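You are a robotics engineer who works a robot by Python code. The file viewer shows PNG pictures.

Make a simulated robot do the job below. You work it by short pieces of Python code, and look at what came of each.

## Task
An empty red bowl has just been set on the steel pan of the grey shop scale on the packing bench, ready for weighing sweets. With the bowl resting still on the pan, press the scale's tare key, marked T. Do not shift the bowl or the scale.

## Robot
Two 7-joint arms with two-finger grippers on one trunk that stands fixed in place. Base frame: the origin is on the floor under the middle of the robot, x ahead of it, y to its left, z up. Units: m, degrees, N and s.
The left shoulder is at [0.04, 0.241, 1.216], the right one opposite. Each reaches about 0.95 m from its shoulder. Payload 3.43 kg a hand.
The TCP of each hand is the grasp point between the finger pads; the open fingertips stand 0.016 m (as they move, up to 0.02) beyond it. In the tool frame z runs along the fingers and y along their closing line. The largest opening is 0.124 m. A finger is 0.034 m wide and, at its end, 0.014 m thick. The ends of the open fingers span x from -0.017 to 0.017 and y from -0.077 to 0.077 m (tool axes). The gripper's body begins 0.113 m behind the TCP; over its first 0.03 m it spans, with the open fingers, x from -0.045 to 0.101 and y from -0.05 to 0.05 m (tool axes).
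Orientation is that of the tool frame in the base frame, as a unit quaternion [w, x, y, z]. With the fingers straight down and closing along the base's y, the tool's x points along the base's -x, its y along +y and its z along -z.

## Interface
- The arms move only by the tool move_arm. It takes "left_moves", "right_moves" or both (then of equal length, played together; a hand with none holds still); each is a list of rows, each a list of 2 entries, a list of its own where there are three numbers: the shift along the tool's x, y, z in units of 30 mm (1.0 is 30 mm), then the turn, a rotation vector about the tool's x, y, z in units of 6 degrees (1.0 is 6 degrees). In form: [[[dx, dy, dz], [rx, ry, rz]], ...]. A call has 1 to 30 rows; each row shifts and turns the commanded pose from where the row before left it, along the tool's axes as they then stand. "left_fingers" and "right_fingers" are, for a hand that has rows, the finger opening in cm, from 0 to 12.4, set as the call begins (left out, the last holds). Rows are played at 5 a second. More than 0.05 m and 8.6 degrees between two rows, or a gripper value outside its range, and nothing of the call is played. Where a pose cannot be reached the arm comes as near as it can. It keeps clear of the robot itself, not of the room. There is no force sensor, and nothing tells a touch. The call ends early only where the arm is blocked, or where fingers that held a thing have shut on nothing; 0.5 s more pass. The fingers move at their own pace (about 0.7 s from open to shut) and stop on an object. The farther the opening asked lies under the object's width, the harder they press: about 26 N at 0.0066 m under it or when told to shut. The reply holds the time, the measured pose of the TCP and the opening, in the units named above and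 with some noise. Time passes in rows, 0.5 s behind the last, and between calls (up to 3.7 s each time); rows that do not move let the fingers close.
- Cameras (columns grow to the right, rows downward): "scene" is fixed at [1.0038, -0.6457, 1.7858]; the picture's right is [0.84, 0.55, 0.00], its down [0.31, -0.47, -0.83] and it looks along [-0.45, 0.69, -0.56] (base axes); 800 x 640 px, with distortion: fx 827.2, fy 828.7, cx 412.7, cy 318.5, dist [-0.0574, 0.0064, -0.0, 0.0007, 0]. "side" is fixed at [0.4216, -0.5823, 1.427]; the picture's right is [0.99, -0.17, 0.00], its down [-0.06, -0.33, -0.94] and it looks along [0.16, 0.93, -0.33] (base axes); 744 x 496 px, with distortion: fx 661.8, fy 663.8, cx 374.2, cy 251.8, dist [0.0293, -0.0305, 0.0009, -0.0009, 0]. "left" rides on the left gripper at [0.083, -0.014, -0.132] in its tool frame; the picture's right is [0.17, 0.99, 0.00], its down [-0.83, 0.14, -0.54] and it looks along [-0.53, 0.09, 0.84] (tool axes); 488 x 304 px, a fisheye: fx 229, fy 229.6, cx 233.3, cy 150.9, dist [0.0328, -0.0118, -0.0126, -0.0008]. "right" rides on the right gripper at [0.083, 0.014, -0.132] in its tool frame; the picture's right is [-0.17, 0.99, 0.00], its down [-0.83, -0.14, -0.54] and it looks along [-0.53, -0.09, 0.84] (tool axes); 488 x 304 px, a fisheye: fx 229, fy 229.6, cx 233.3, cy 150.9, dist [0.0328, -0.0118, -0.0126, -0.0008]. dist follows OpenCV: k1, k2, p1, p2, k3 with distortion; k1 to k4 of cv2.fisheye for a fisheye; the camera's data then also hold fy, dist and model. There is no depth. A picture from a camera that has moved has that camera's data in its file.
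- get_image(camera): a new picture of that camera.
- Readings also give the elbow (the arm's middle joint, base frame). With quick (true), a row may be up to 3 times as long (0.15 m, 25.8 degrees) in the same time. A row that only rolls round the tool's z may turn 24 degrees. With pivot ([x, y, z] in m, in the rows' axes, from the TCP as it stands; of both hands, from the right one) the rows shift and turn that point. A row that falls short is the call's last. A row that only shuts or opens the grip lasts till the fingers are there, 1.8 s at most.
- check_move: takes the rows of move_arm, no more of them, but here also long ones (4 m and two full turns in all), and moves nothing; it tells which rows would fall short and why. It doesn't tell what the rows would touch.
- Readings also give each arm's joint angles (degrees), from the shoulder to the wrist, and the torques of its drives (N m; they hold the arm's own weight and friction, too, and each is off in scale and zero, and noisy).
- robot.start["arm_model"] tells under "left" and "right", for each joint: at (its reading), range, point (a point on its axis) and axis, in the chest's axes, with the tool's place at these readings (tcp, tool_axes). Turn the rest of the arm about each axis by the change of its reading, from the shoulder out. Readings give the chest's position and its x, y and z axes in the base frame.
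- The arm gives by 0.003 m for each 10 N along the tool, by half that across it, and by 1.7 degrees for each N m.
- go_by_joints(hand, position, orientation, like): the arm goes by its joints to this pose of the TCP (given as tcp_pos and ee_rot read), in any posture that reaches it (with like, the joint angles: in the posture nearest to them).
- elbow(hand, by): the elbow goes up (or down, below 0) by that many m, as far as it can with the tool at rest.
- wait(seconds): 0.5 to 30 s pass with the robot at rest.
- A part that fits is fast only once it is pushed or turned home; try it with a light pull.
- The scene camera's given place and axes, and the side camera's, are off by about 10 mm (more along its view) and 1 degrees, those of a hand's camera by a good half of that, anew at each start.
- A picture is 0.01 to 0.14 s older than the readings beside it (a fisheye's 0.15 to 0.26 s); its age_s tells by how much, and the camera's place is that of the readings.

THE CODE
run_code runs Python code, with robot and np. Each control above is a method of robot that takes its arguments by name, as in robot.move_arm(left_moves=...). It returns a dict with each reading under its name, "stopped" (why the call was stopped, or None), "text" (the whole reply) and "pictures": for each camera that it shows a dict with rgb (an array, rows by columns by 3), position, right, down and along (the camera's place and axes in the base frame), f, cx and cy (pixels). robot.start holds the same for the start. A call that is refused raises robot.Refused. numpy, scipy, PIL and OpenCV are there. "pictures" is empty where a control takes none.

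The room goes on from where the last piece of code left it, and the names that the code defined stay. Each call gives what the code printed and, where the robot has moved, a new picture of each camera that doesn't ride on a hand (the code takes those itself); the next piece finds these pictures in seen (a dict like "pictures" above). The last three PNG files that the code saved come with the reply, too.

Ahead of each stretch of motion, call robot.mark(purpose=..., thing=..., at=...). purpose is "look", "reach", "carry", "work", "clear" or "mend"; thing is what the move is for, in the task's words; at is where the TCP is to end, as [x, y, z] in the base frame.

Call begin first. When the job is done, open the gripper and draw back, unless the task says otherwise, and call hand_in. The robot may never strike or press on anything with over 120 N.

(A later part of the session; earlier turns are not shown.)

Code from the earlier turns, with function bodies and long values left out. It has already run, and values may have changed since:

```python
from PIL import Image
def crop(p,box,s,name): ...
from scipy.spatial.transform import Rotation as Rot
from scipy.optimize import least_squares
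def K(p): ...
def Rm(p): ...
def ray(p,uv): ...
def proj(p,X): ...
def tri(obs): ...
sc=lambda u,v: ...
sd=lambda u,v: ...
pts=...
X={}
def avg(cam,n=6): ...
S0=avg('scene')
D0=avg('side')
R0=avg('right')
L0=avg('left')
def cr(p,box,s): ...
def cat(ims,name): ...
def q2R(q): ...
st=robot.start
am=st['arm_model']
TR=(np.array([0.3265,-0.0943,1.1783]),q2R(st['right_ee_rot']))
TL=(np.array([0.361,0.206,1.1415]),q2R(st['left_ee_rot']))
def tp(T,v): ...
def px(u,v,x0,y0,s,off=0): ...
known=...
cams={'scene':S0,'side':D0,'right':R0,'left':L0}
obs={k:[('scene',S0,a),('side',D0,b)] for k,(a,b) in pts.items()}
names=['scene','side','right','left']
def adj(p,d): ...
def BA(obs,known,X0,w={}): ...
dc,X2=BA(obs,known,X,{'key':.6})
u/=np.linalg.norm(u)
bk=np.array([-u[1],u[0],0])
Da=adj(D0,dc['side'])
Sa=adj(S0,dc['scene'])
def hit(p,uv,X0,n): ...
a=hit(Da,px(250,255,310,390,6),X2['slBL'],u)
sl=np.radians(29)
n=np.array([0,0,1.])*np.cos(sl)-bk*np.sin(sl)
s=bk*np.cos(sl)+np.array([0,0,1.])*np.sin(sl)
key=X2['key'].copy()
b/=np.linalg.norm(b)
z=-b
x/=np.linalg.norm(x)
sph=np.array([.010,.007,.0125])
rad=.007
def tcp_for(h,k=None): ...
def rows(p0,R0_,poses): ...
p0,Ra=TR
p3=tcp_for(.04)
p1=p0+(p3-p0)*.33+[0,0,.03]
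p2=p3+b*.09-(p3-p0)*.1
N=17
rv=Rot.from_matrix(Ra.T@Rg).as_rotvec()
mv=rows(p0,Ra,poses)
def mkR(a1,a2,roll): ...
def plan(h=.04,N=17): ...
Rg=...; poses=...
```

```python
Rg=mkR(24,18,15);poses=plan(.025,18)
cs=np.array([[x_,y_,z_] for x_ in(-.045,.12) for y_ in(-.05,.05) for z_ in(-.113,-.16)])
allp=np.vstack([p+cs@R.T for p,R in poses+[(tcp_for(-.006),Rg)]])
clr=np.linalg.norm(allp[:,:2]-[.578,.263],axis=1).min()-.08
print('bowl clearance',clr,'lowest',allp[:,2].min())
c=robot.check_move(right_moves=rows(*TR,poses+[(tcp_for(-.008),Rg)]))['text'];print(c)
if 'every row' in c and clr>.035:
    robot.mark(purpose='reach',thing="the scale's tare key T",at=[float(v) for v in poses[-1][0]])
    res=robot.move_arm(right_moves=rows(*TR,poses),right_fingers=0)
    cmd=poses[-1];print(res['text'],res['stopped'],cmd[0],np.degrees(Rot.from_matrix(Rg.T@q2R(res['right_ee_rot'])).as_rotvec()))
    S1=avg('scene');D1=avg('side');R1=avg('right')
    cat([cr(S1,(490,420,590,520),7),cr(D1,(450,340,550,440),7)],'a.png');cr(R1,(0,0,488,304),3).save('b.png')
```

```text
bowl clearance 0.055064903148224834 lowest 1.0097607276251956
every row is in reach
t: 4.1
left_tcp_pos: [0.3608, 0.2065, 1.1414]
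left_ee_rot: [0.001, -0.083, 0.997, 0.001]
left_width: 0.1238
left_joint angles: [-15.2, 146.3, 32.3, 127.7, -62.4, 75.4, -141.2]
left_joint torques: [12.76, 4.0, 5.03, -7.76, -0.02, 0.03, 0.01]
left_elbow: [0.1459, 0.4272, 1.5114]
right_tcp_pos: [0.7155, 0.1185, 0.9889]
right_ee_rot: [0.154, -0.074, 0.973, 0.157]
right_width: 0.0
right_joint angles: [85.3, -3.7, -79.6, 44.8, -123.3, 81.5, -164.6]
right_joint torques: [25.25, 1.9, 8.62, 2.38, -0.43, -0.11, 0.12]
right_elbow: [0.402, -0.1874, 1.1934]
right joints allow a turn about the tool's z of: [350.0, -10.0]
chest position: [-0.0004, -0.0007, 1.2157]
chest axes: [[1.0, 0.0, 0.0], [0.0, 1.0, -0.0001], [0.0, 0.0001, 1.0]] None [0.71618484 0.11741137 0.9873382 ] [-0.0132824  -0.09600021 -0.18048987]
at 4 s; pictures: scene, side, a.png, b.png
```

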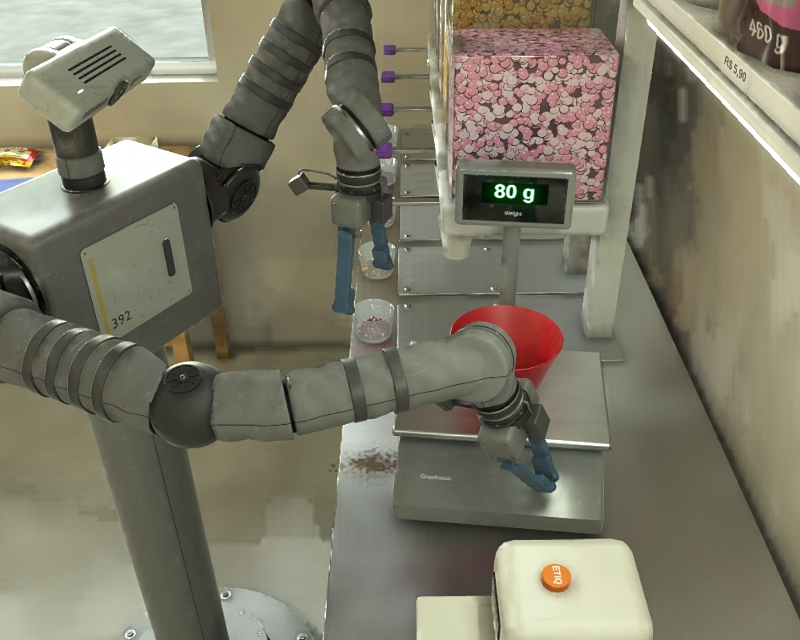

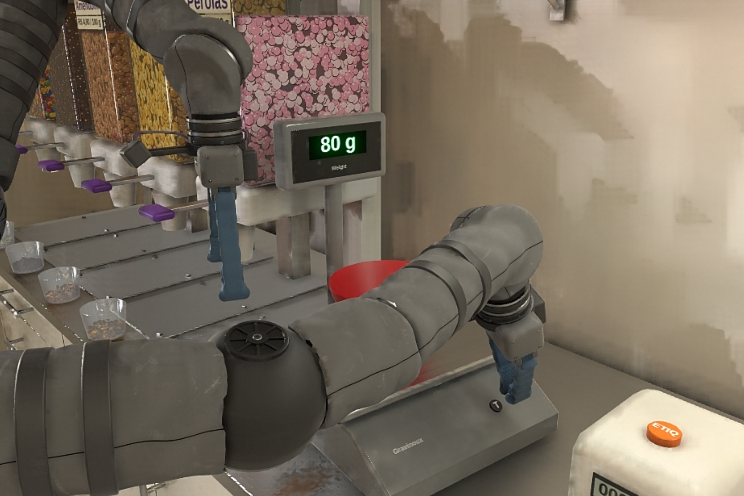

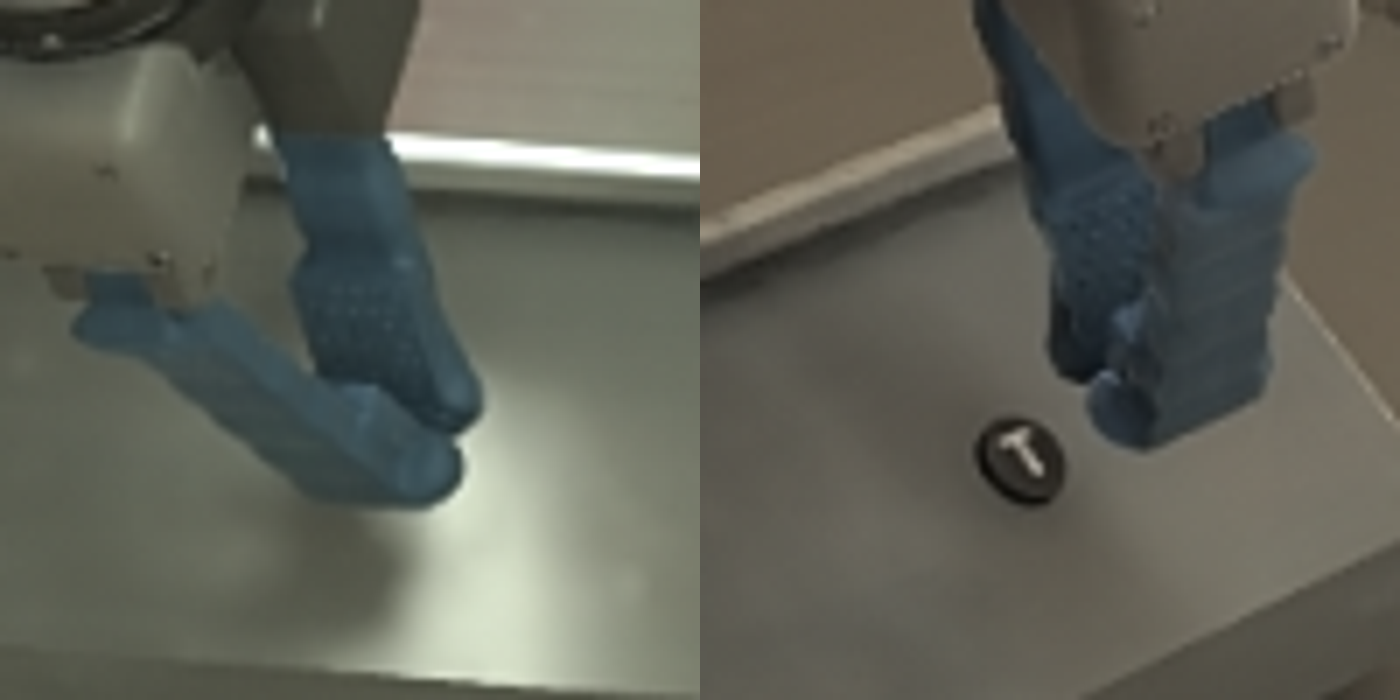

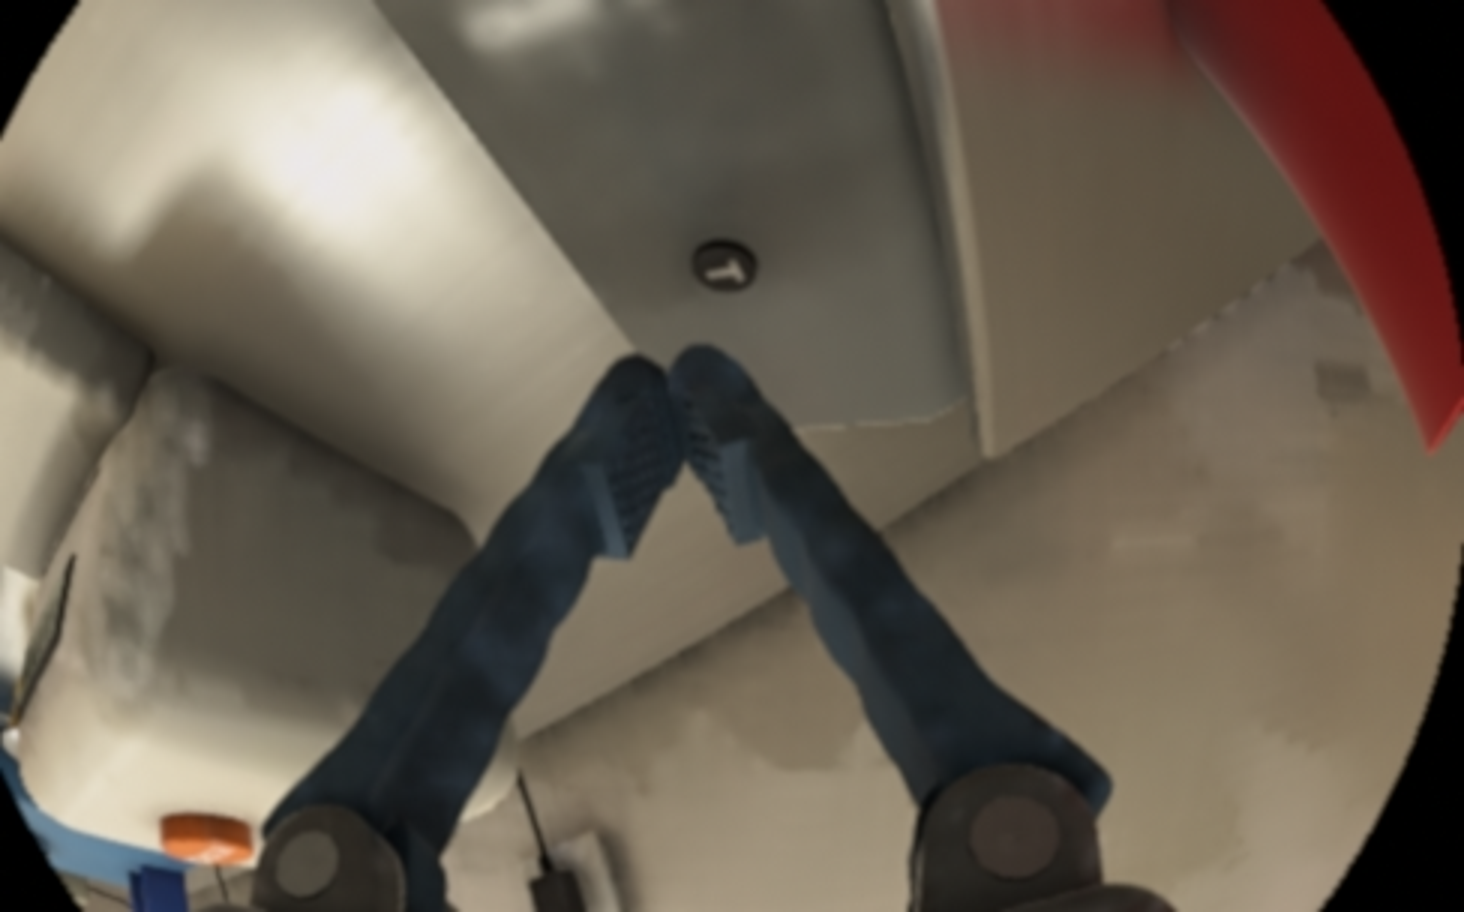

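```python
g=robot.get_image(camera='right');print({k:v for k,v in g.items() if k.startswith('right')})
# tool pose from the averaged hand-camera pose
Rct=TR[1].T@Rm(R0);pct=TR[1].T@(R0['position']-TR[0]);print(pct)
Rn=Rot.from_matrix(Rm(R1)@Rct.T).as_matrix();pn=R1['position']-Rn@pct;print('pose now',pn,res['right_tcp_pos'],cmd[0])
T1=(np.array(res['right_tcp_pos']),Rn)
so=[('scene',(-1,1),px(446,398,490,420,7),S1),('scene',(-1,-1),px(428,470,490,420,7),S1),
('side',(1,1),px(1083,345,450,340,7,700),D1),('side',(1,-1),px(1122,408,450,340,7,700),D1),
('right',(1,1),px(702,377,0,0,3),R1),('right',(1,-1),px(637,387,0,0,3),R1)]
kn2=[(c,tp(T1,sph*[a,b_,1]),uv,p) for c,(a,b_),uv,p in so]
for c,Xk,uv,p in kn2: print(c,proj(adj(p,dc[c]),Xk)[0].round(1),np.round(uv,1))
print('key',proj(adj(R1,dc['right']),key),px(726,270,0,0,3))
obs2={k:list(v) for k,v in obs.items()}
obs2['key'].append(('right',R1,px(726,270,0,0,3)));obs2['panFR'].append(('right',R1,px(992,455,0,0,3)))
dc2,X3=BA(obs2,known+kn2+kn2,X2,{'key':.5})
for c,Xk,uv,p in kn2: print(c,proj(adj(p,dc2[c]),Xk)[0].round(1),np.round(uv,1))
for c,p,uv in obs2['key']: print('key',c,proj(adj(p,dc2[c]),X3['key'])[0].round(1),np.round(uv,1))
B=np.array([u,s,n]);print('sphere-key (u,s,n)',B@(tp(T1,sph)-X3['key']))
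sp,e=tri([(adj(D1,dc2['side']),so[2][2]),(adj(R1,dc2['right']),so[4][2])]);ky,e2=tri([(adj(D0,dc2['side']),obs['key'][1][2]),(adj(R1,dc2['right']),px(726,270,0,0,3))])
print(B@(sp-ky),e,e2,T1[1].T@(sp-T1[0]))
from PIL import ImageDraw
def ov(p,c,box,sx,T):
    im=cr(p,box,sx);d=ImageDraw.Draw(im);q=adj(p,dc2[c])
    for a in(1,-1):
        for b_ in(1,-1):
            Xc=tp(T,sph*[a,b_,1]);uv=(proj(q,Xc)[0]-box[:2]+.5)*sx;rr=rad/np.linalg.norm(Xc-q['position'])*q['f']*sx
            d.ellipse([uv[0]-rr,uv[1]-rr,uv[0]+rr,uv[1]+rr],outline='yellow')
    cir=[X3['key']+.0085*(u*np.cos(t)+s*np.sin(t)) for t in np.linspace(0,6.283,30)]
    d.line([tuple(v) for v in (proj(q,np.array(cir))-box[:2]+.5)*sx],fill='lime');return im
cat([ov(D1,'side',(480,370,540,430),10,T1),ov(R1,'right',(190,70,270,160),7,T1)],'a.png')
```

```text
{}
[ 0.08263391  0.01431973 -0.1328331 ]
pose now [0.71734072 0.11727833 0.98738392] [0.7155, 0.1185, 0.9889] [0.71618484 0.11741137 0.9873382 ]
scene [555.4 477.4] [553.3 476.4]
scene [552.9 486.1] [550.7 486.7]
side [505.  389.4] [504.3 388.9]
side [510.3 397.2] [509.9 397.9]
right [238.8 122.2] [233.7 125.3]
right [219.1 125.2] [212.  128.7]
key [[241.45868121  89.4294374 ]] (241.66666666666666, 89.66666666666667)
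cost 19.469012763980977 126
key [0.7037 0.1465 0.9435] [0.0007 0.0007 0.001 ]
panFL [0.4862 0.0972 0.9806] [0.0012 0.0029 0.0023]
panFR [0.769  0.236  0.9805] [0.0012 0.0018 0.0013]
panBL [0.3868 0.299  0.9807] [0.0012 0.0026 0.0021]
slBL [0.534  0.0243 0.9174] [0.001  0.0018 0.0019]
slBR [0.7976 0.154  0.9158] [0.0012 0.0018 0.0018]
logo [0.5687 0.0805 0.941 ] [0.001  0.0019 0.0018]
etiq [ 0.812  -0.0551  1.0257] [0.0012 0.0014 0.0016]
disp [0.5233 0.3757 1.2608] [0.0014 0.004  0.0018]
scene [553.  477.5] [553.3 476.4]
scene [550.5 486.2] [550.7 486.7]
side [505.  389.4] [504.3 388.9]
side [510.4 397.2] [509.9 397.9]
right [233.4 125.3] [233.7 125.3]
right [213.3 128.3] [212.  128.7]
key scene [540.4 484.2] [540.3 484.2]
key side [495.8 404.2] [495.9 404.5]
key right [321.1 223.2] [320.9 223.4]
key left [156.3 215.2] [156.1 215.1]
key right [241.4  89.7] [241.7  89.7]
sphere-key (u,s,n) [-0.00392662 -0.00010576  0.03766417]
[-0.00569797  0.00076883  0.03931277] [0.0001, 0.0001] [0.0001, 0.0001] [0.01070782 0.00727281 0.01104503]
at 4 s; pictures: a.png
```

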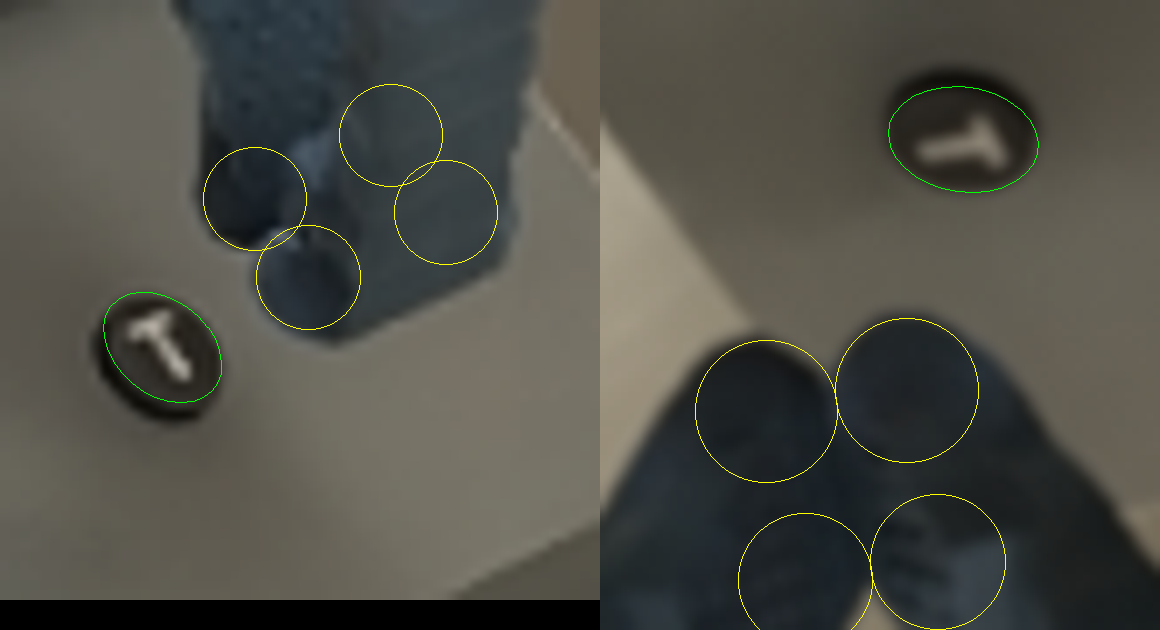

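```python
pc=cmd[0]+.0045*u-.0003*s-.031*n   # TCP at first touch
hs=[.026,.018,.010,.004,.000,-.0025,-.004]
fr=[.3,.7,1,1,1,1,1]
poses=[(pc+h*n-(1-f)*(.0045*u-.0003*s),Rg) for h,f in zip(hs,fr)]
robot.mark(purpose='work',thing="the scale's tare key T",at=[float(v) for v in poses[-1][0]])
res2=robot.move_arm(right_moves=rows(*cmd,poses));cmd=poses[-1]
print(res2['text'],res2['stopped'],cmd[0],B@(np.array(res2['right_tcp_pos'])-cmd[0]))
D2=avg('side',1);R2=avg('right',1)
cat([cr(D2,(470,370,530,430),10),cr(R2,(190,70,270,160),7)],'a.png')
```

```text
t: 5.8
left_tcp_pos: [0.3607, 0.2063, 1.1414]
left_ee_rot: [0.001, -0.083, 0.997, 0.001]
left_width: 0.1238
left_joint angles: [-15.2, 146.3, 32.3, 127.7, -62.4, 75.4, -141.2]
left_joint torques: [12.81, 3.77, 5.2, -7.35, 0.0, 0.14, -0.04]
left_elbow: [0.1459, 0.4272, 1.5114]
right_tcp_pos: [0.7136, 0.1355, 0.959]
right_ee_rot: [0.155, -0.074, 0.973, 0.157]
right_width: 0.0
right_joint angles: [82.2, -6.3, -78.3, 42.2, -126.0, 79.3, -164.0]
right_joint torques: [22.65, 0.11, 7.06, 3.12, -0.15, 0.24, 0.1]
right_elbow: [0.3981, -0.1697, 1.1699]
right joints allow a turn about the tool's z of: [350.0, -10.0]
chest position: [-0.0005, -0.0009, 1.2157]
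chest axes: [[1.0, -0.0001, 0.0001], [0.0001, 1.0, 0.0001], [-0.0001, -0.0001, 1.0]] None [0.7129744  0.13441231 0.95658107] [0.00103626 0.00179155 0.00177263]
at 6 s; pictures: scene, side, a.png
```

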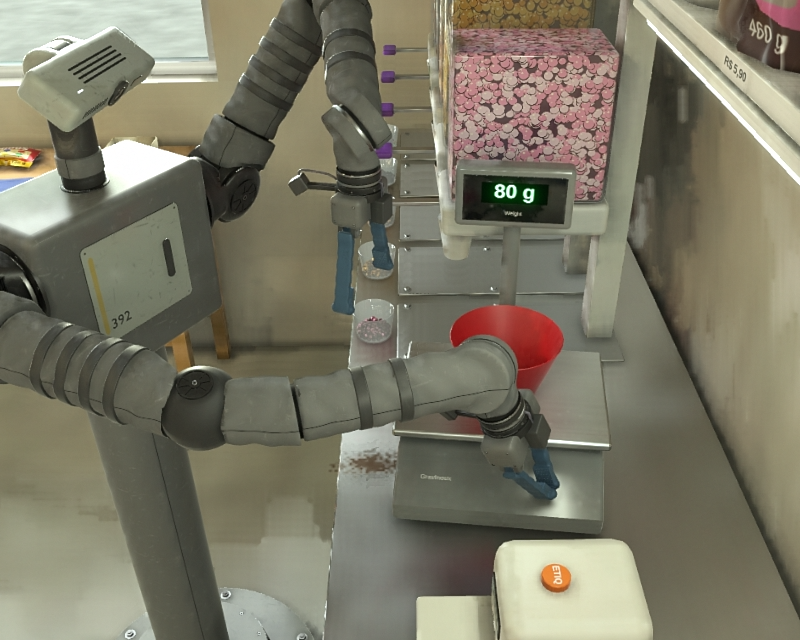

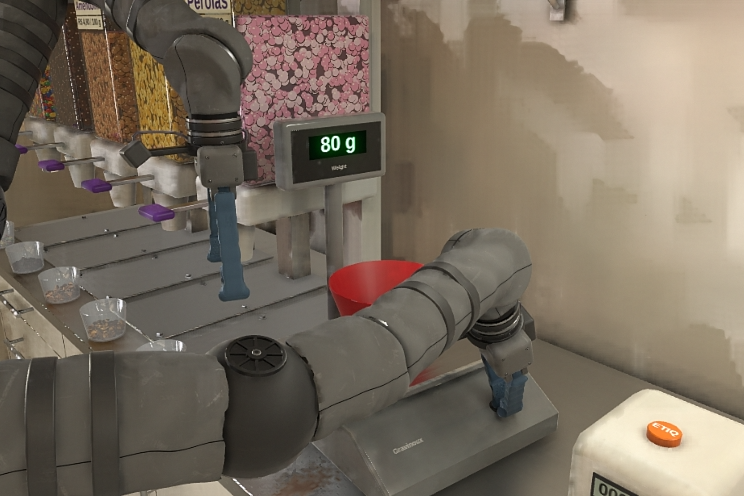

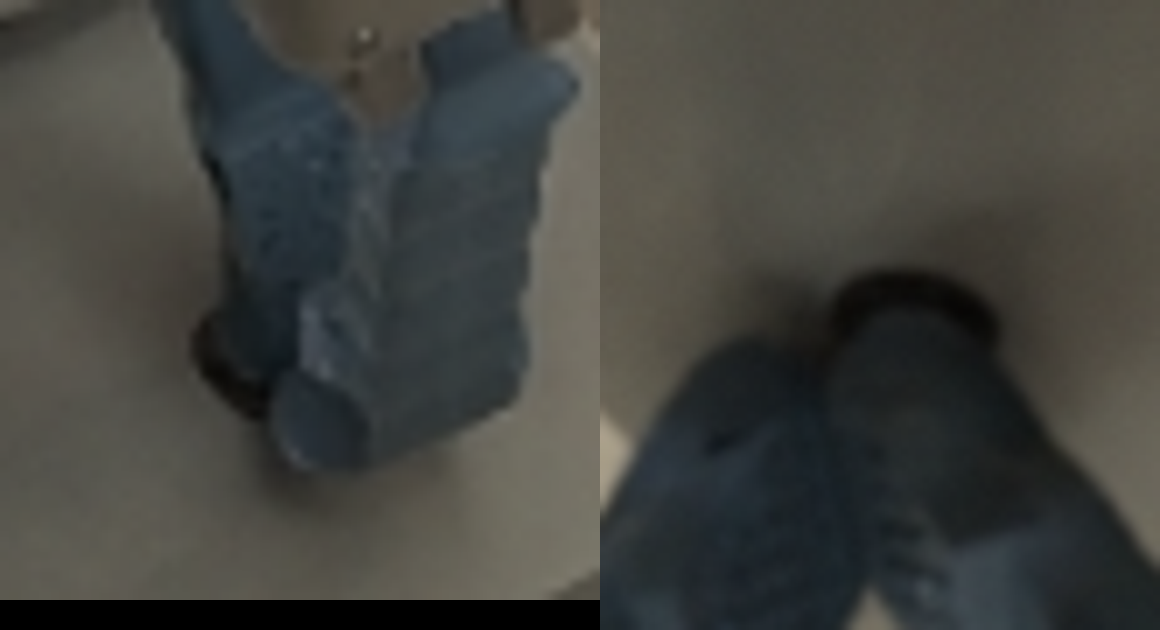

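```python
def fk(q):
    m=am['right'];R=np.eye(3);t=np.zeros(3);ax=[];pt=[]
    for a,p,q0,qi in zip(m['axis'],m['point'],m['at'],q):
        a=R@np.array(a);p=R@np.array(p)+t;ax.append(a);pt.append(p)
        Q=Rot.from_rotvec(a*np.radians(qi-q0)).as_matrix();R=Q@R;t=Q@(t-p)+p
    e=R@np.array(m['tcp'])+t
    return e,np.array([np.cross(a,e+Rg@sph-p) for a,p in zip(ax,pt)])
def force(rr):
    e,J=fk(rr['right_joint angles']);dt=np.array(rr['right_joint torques'])-np.array(res['right_joint torques'])
    w=1/np.array([.5,.4,.3,.3,.08,.08,.08]);F=np.linalg.lstsq(J*w[:,None],-dt*w,rcond=None)[0];return B@F,(J@F+dt).round(2)
print(force(res2))
S2=avg('scene');D2=avg('side');R2=avg('right')
print(B@(R2['position']-R1['position']))
cat([cr(D2,(470,370,530,430),10),cr(R2,(190,70,270,160),7),cr(S2,(450,155,580,235),3)],'a.png')
```

```text
(array([-0.25850049,  0.38194394,  4.93722695]), array([ 0.58, -0.4 , -0.51,  0.41, -0.08,  0.02, -0.01]))
[ 0.00419225  0.00063258 -0.03385092]
at 6 s; pictures: a.png
```

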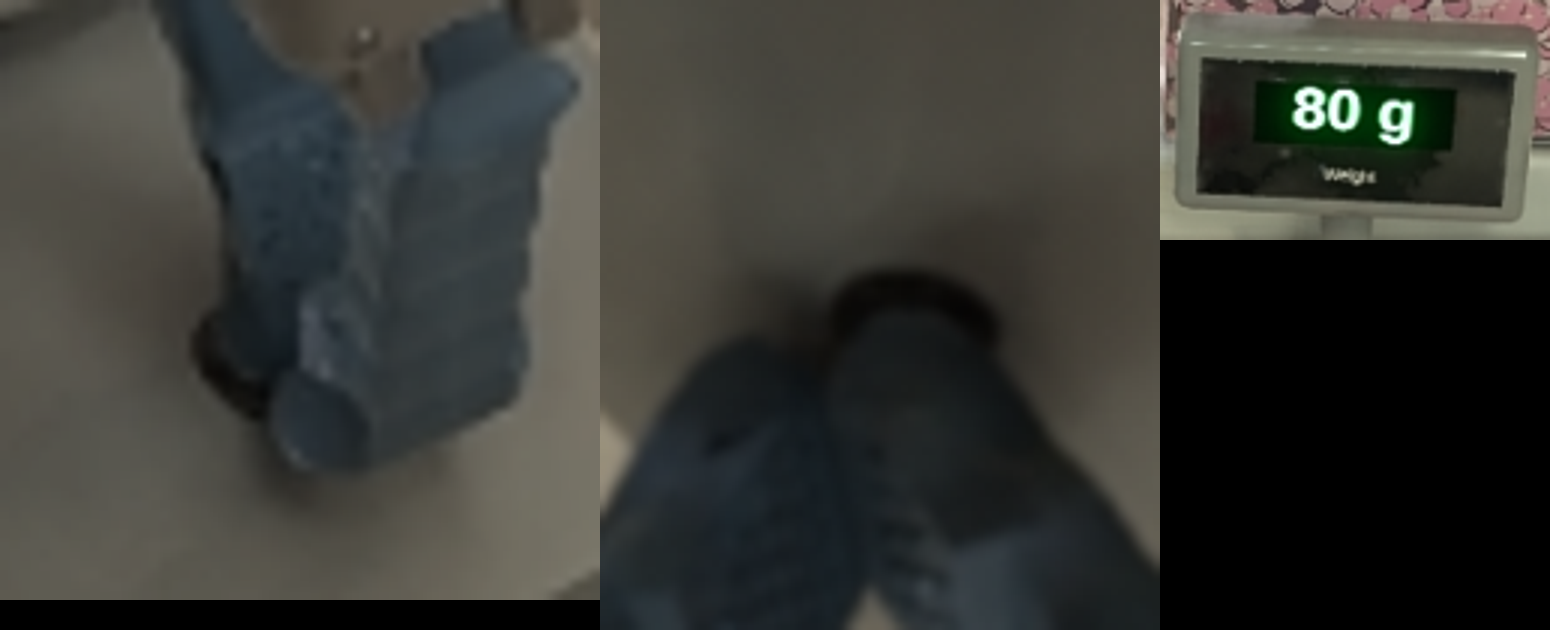

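```python
poses=[(pc-.006*n,Rg)]
robot.mark(purpose='work',thing="the scale's tare key T",at=[float(v) for v in poses[-1][0]])
res3=robot.move_arm(right_moves=rows(*cmd,poses));cmd=poses[-1]
print(res3['t'],res3['stopped'],B@(np.array(res3['right_tcp_pos'])-cmd[0]),force(res3))
D3=avg('side',3);R3=avg('right',3);print(B@(R3['position']-R1['position']))
cat([cr(D3,(470,370,530,430),10),cr(R3,(190,70,270,160),7)],'a.png')
```

```text
6.2 None [0.00094621 0.00182957 0.00375155] (array([-1.17049713, -0.27152856,  7.51373668]), array([ 0.67, -0.56, -0.54,  0.35, -0.09,  0.03, -0.01]))
[ 0.00418914  0.00073117 -0.03413424]
at 6 s; pictures: scene, side, a.png
```

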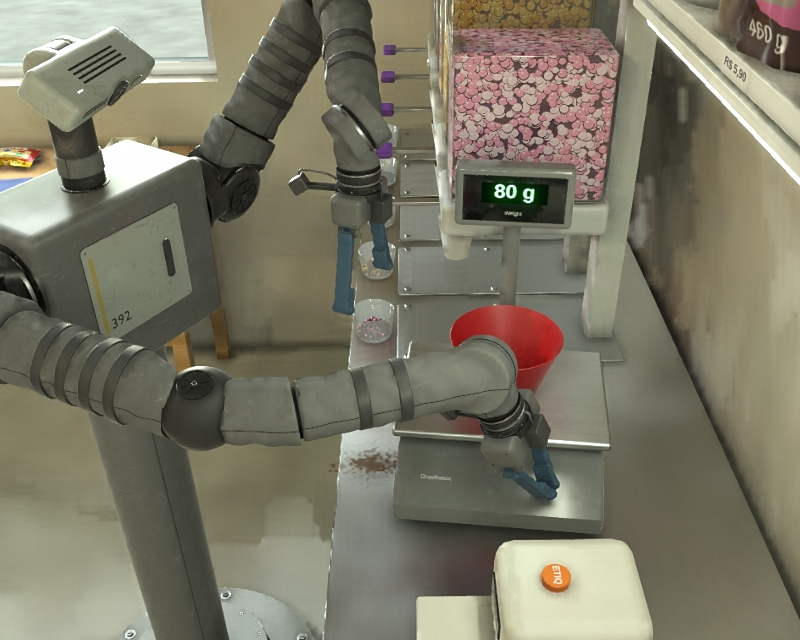

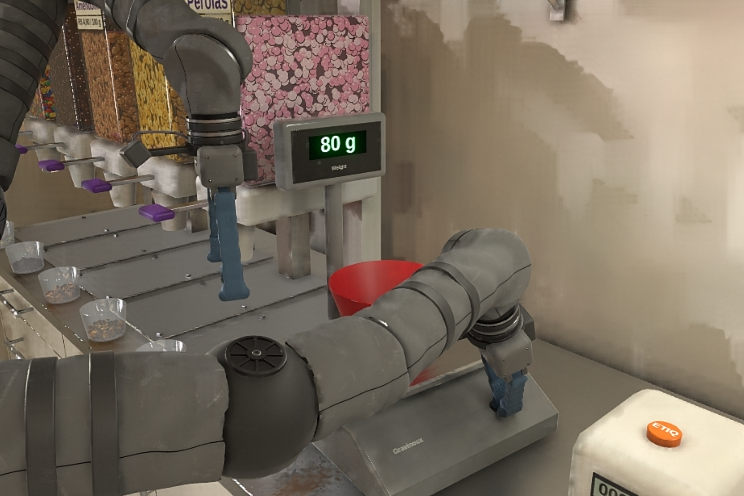

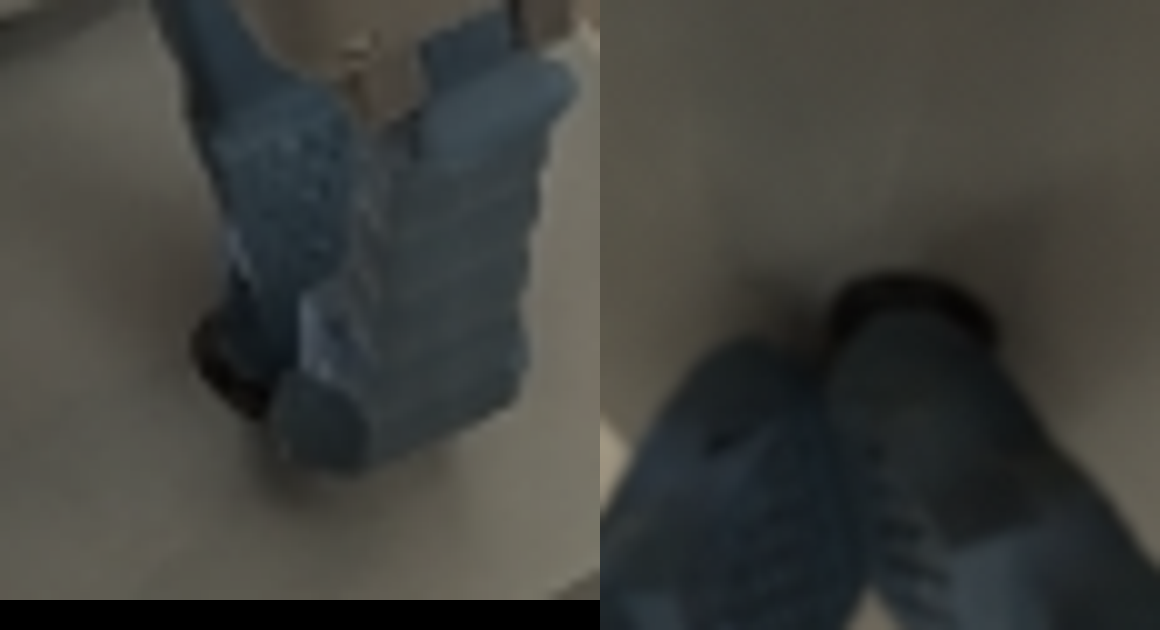

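```python
R3=avg('right',16);D3=avg('side',12)
def en(p,box,sx,lo=5,hi=90):
    a=np.array(cr(p,box,sx)).astype(float);return Image.fromarray((np.clip((a-lo)/(hi-lo),0,1)*255).astype(np.uint8))
cat([en(R1,(221,70,261,110),16),en(R3,(214,98,254,138),16)],'a.png')
cat([en(D1,(482,392,510,420),22,5,120),en(D3,(482,392,510,420),22,5,120)],'b.png')
print(B@(R3['position']-R1['position']))
cr(D3,(260,100,400,200),3).save('c.png')
```

```text
[ 0.00418914  0.00073117 -0.03413424]
at 6 s; pictures: a.png, b.png, c.png
```

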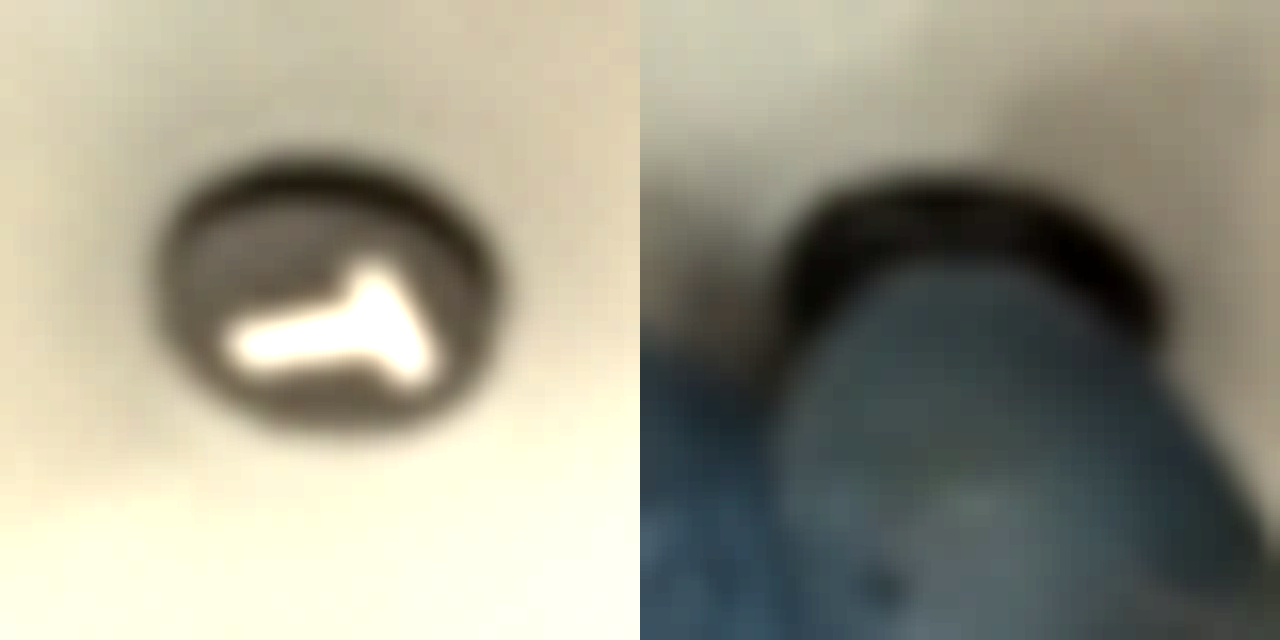

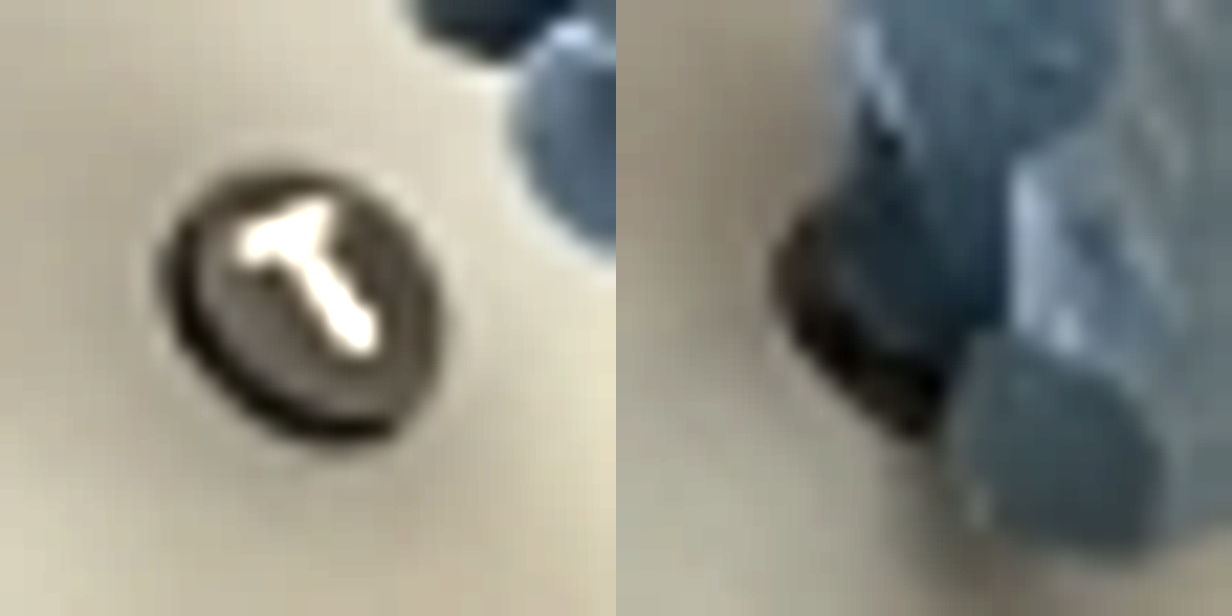

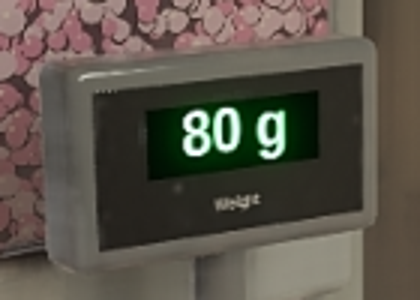

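```python
poses=[(pc+h*n,Rg) for h in(.002,.015,.027,.032)]
robot.mark(purpose='clear',thing="the scale's tare key T",at=[float(v) for v in poses[-1][0]])
res4=robot.move_arm(right_moves=rows(*cmd,poses));cmd=poses[-1]
print(res4['t'],res4['stopped'],B@(np.array(res4['right_tcp_pos'])-cmd[0]),force(res4))
D4=avg('side',3)
cat([cr(D4,(470,370,530,430),8),cr(D4,(260,100,400,200),4)],'a.png')
```

```text
7.5 None [ 0.00016363  0.00043732 -0.00020511] (array([ 0.9934422 , -0.53572813, -0.38654856]), array([ 0.67, -0.06, -0.62,  0.18,  0.01, -0.01, -0.03]))
at 7 s; pictures: scene, side, a.png
```

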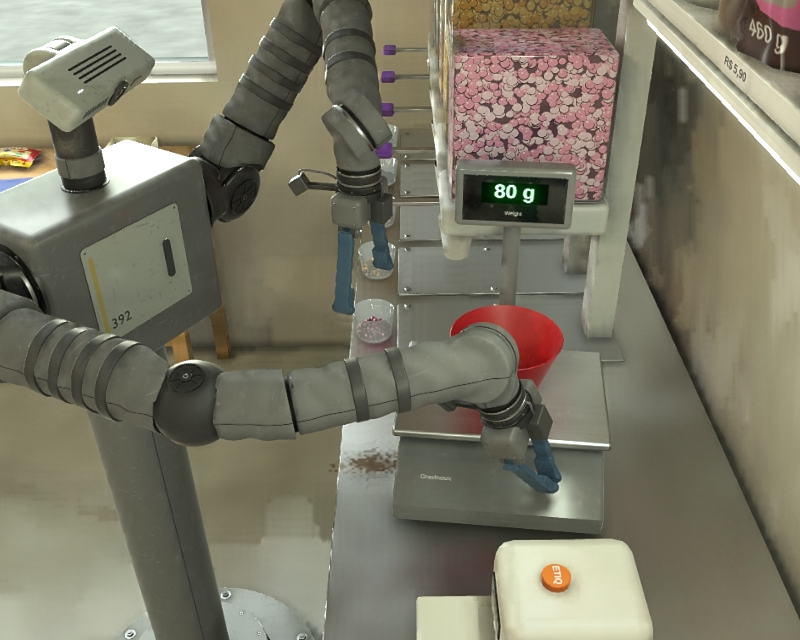

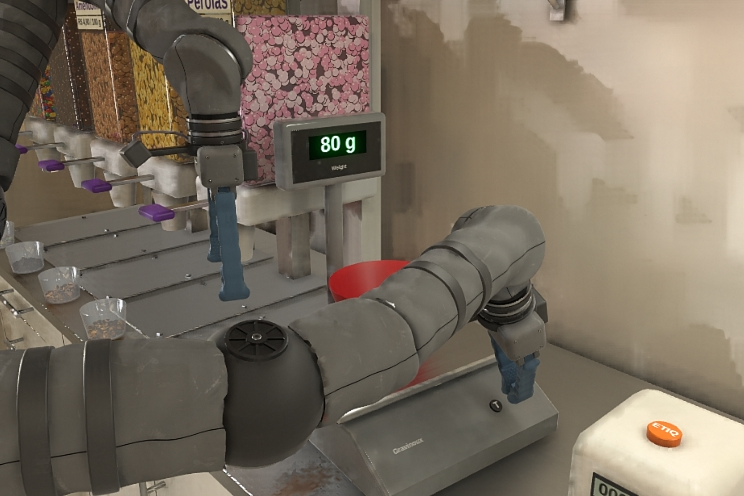

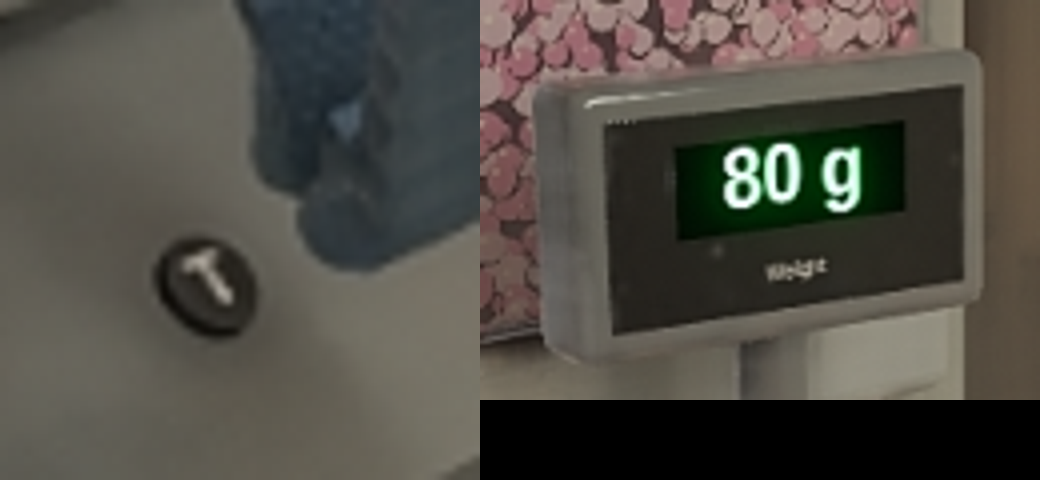

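```python
res5=robot.wait(seconds=2)
print(res5['text'])
D4=avg('side',6);R4=avg('right',10)
cat([cr(R4,(190,70,270,160),7),cr(D4,(260,100,400,200),4)],'a.png')
```

```text
t: 9.5
left_tcp_pos: [0.3608, 0.2064, 1.1414]
left_ee_rot: [0.001, -0.083, 0.997, 0.001]
left_width: 0.1238
left_joint angles: [-15.2, 146.3, 32.3, 127.7, -62.4, 75.4, -141.2]
left_joint torques: [13.17, 4.26, 4.94, -7.81, -0.02, 0.01, -0.05]
left_elbow: [0.1459, 0.4272, 1.5114]
right_tcp_pos: [0.7205, 0.1192, 0.9879]
right_ee_rot: [0.155, -0.075, 0.973, 0.157]
right_width: 0.0
right_joint angles: [84.9, -4.6, -78.3, 43.0, -124.4, 81.9, -165.8]
right_joint torques: [25.74, 1.23, 8.3, 2.43, -0.32, -0.03, 0.08]
right_elbow: [0.4017, -0.181, 1.1877]
chest position: [-0.0004, -0.0008, 1.2157]
chest axes: [[1.0, 0.0, 0.0], [0.0, 1.0, 0.0], [0.0, 0.0, 1.0]]
at 9 s; pictures: scene, side, a.png
```

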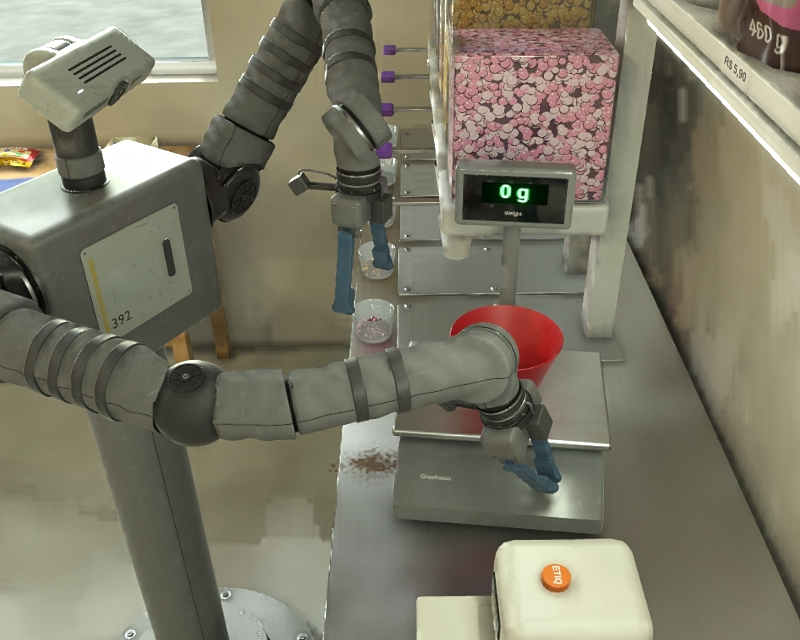

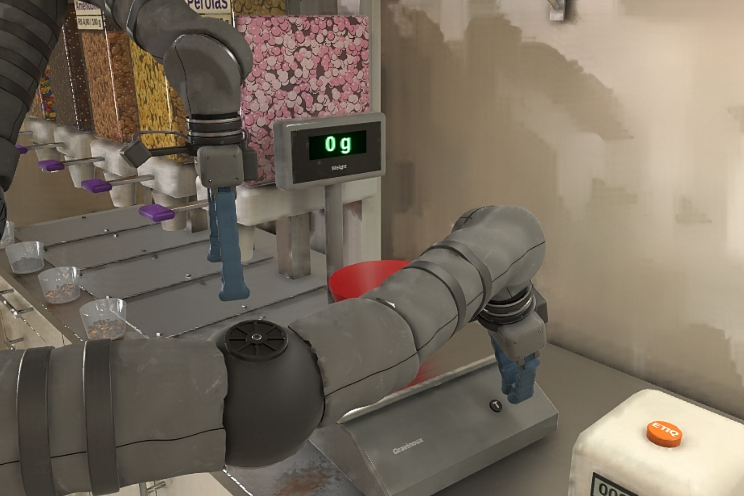

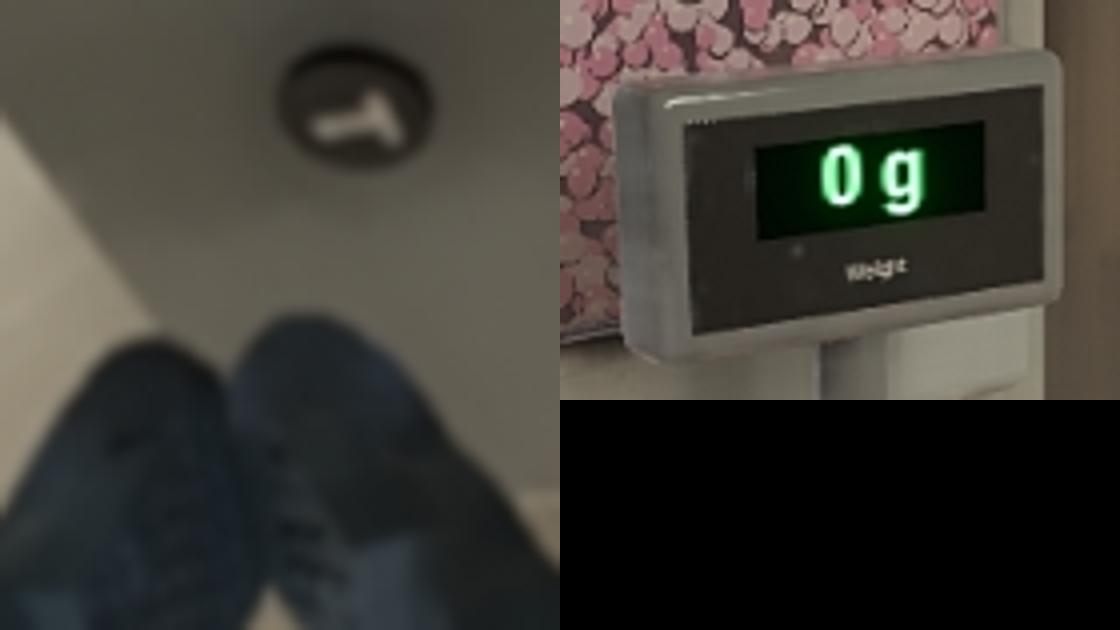

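```python
p0=cmd[0];p3=np.array([.53,-.04,1.15]);p1=p0-Rg[:,2]*.10;p2=p3+(p1-p3)*.4
fr=[.06,.17,.31,.45,.59,.72,.84,.93,.98,1]
rv=Rot.from_matrix(Rg.T@TR[1]).as_rotvec()*.6
poses=[((1-t)**3*p0+3*t*(1-t)**2*p1+3*t*t*(1-t)*p2+t**3*p3,Rg@Rot.from_rotvec(rv*t).as_matrix()) for t in fr]
mv=rows(*cmd,poses);print([round(float(np.linalg.norm(m[0])*.03),3) for m in mv])
c=robot.check_move(right_moves=mv)['text'];print(c)
if 'every row' in c:
    robot.mark(purpose='clear',thing="the scale's tare key T",at=[float(v) for v in p3])
    res6=robot.move_arm(right_moves=mv,right_fingers=12.4);cmd=poses[-1];print(res6['right_tcp_pos'],res6['right_width'],res6['stopped'])
    S6=avg('scene')
    df=dict(S6);df['rgb']=np.clip(np.abs(S6['rgb'].astype(int)-S0['rgb'])*4,0,255).astype(np.uint8)
    cat([cr(p,(380,150,630,550),2) for p in(S0,S6,df)],'a.png')
```

```text
[0.018, 0.033, 0.043, 0.044, 0.045, 0.041, 0.036, 0.026, 0.014, 0.005]
every row is in reach
[0.5306, -0.0413, 1.1506] 0.1241 None
at 12 s; pictures: scene, side, a.png
```

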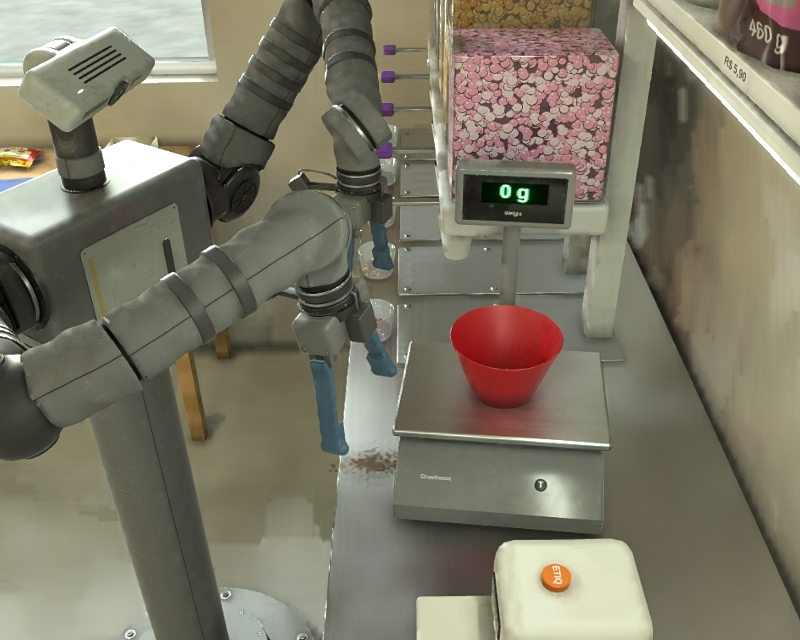

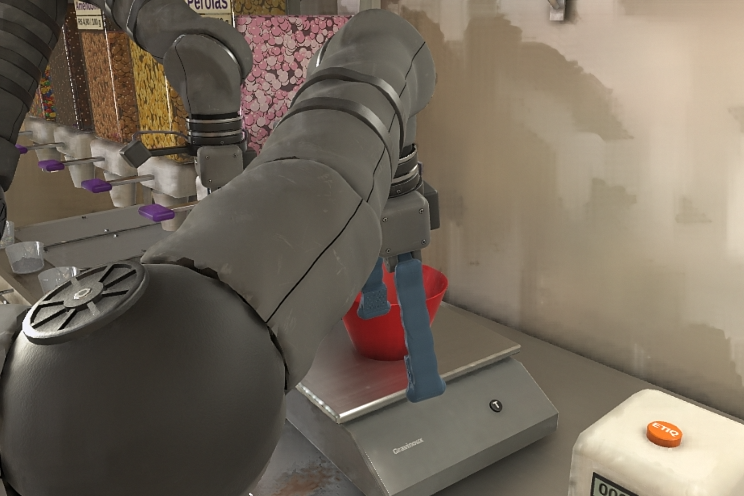

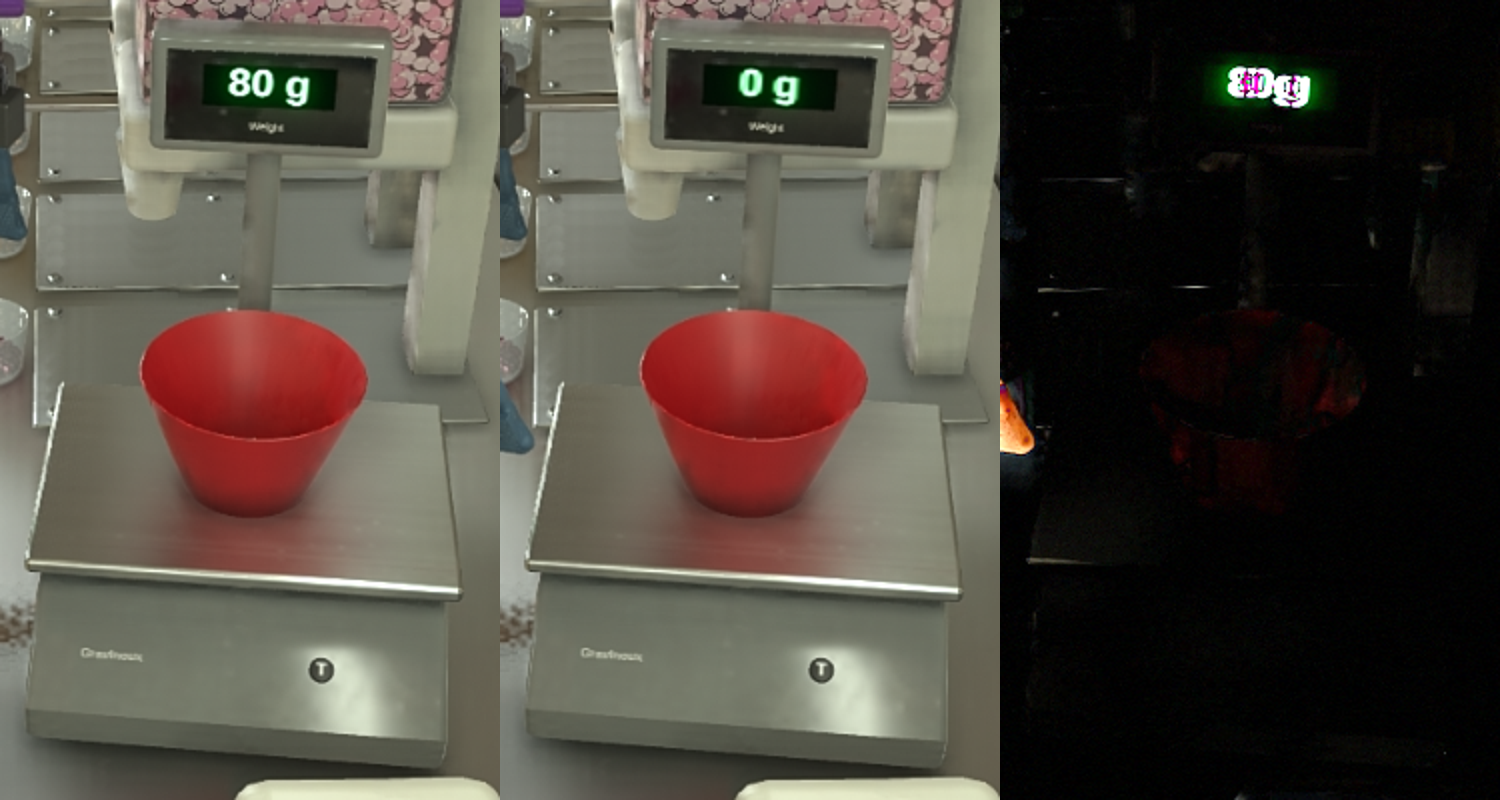

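Request:
hand_in()

```text
Handed in.
```

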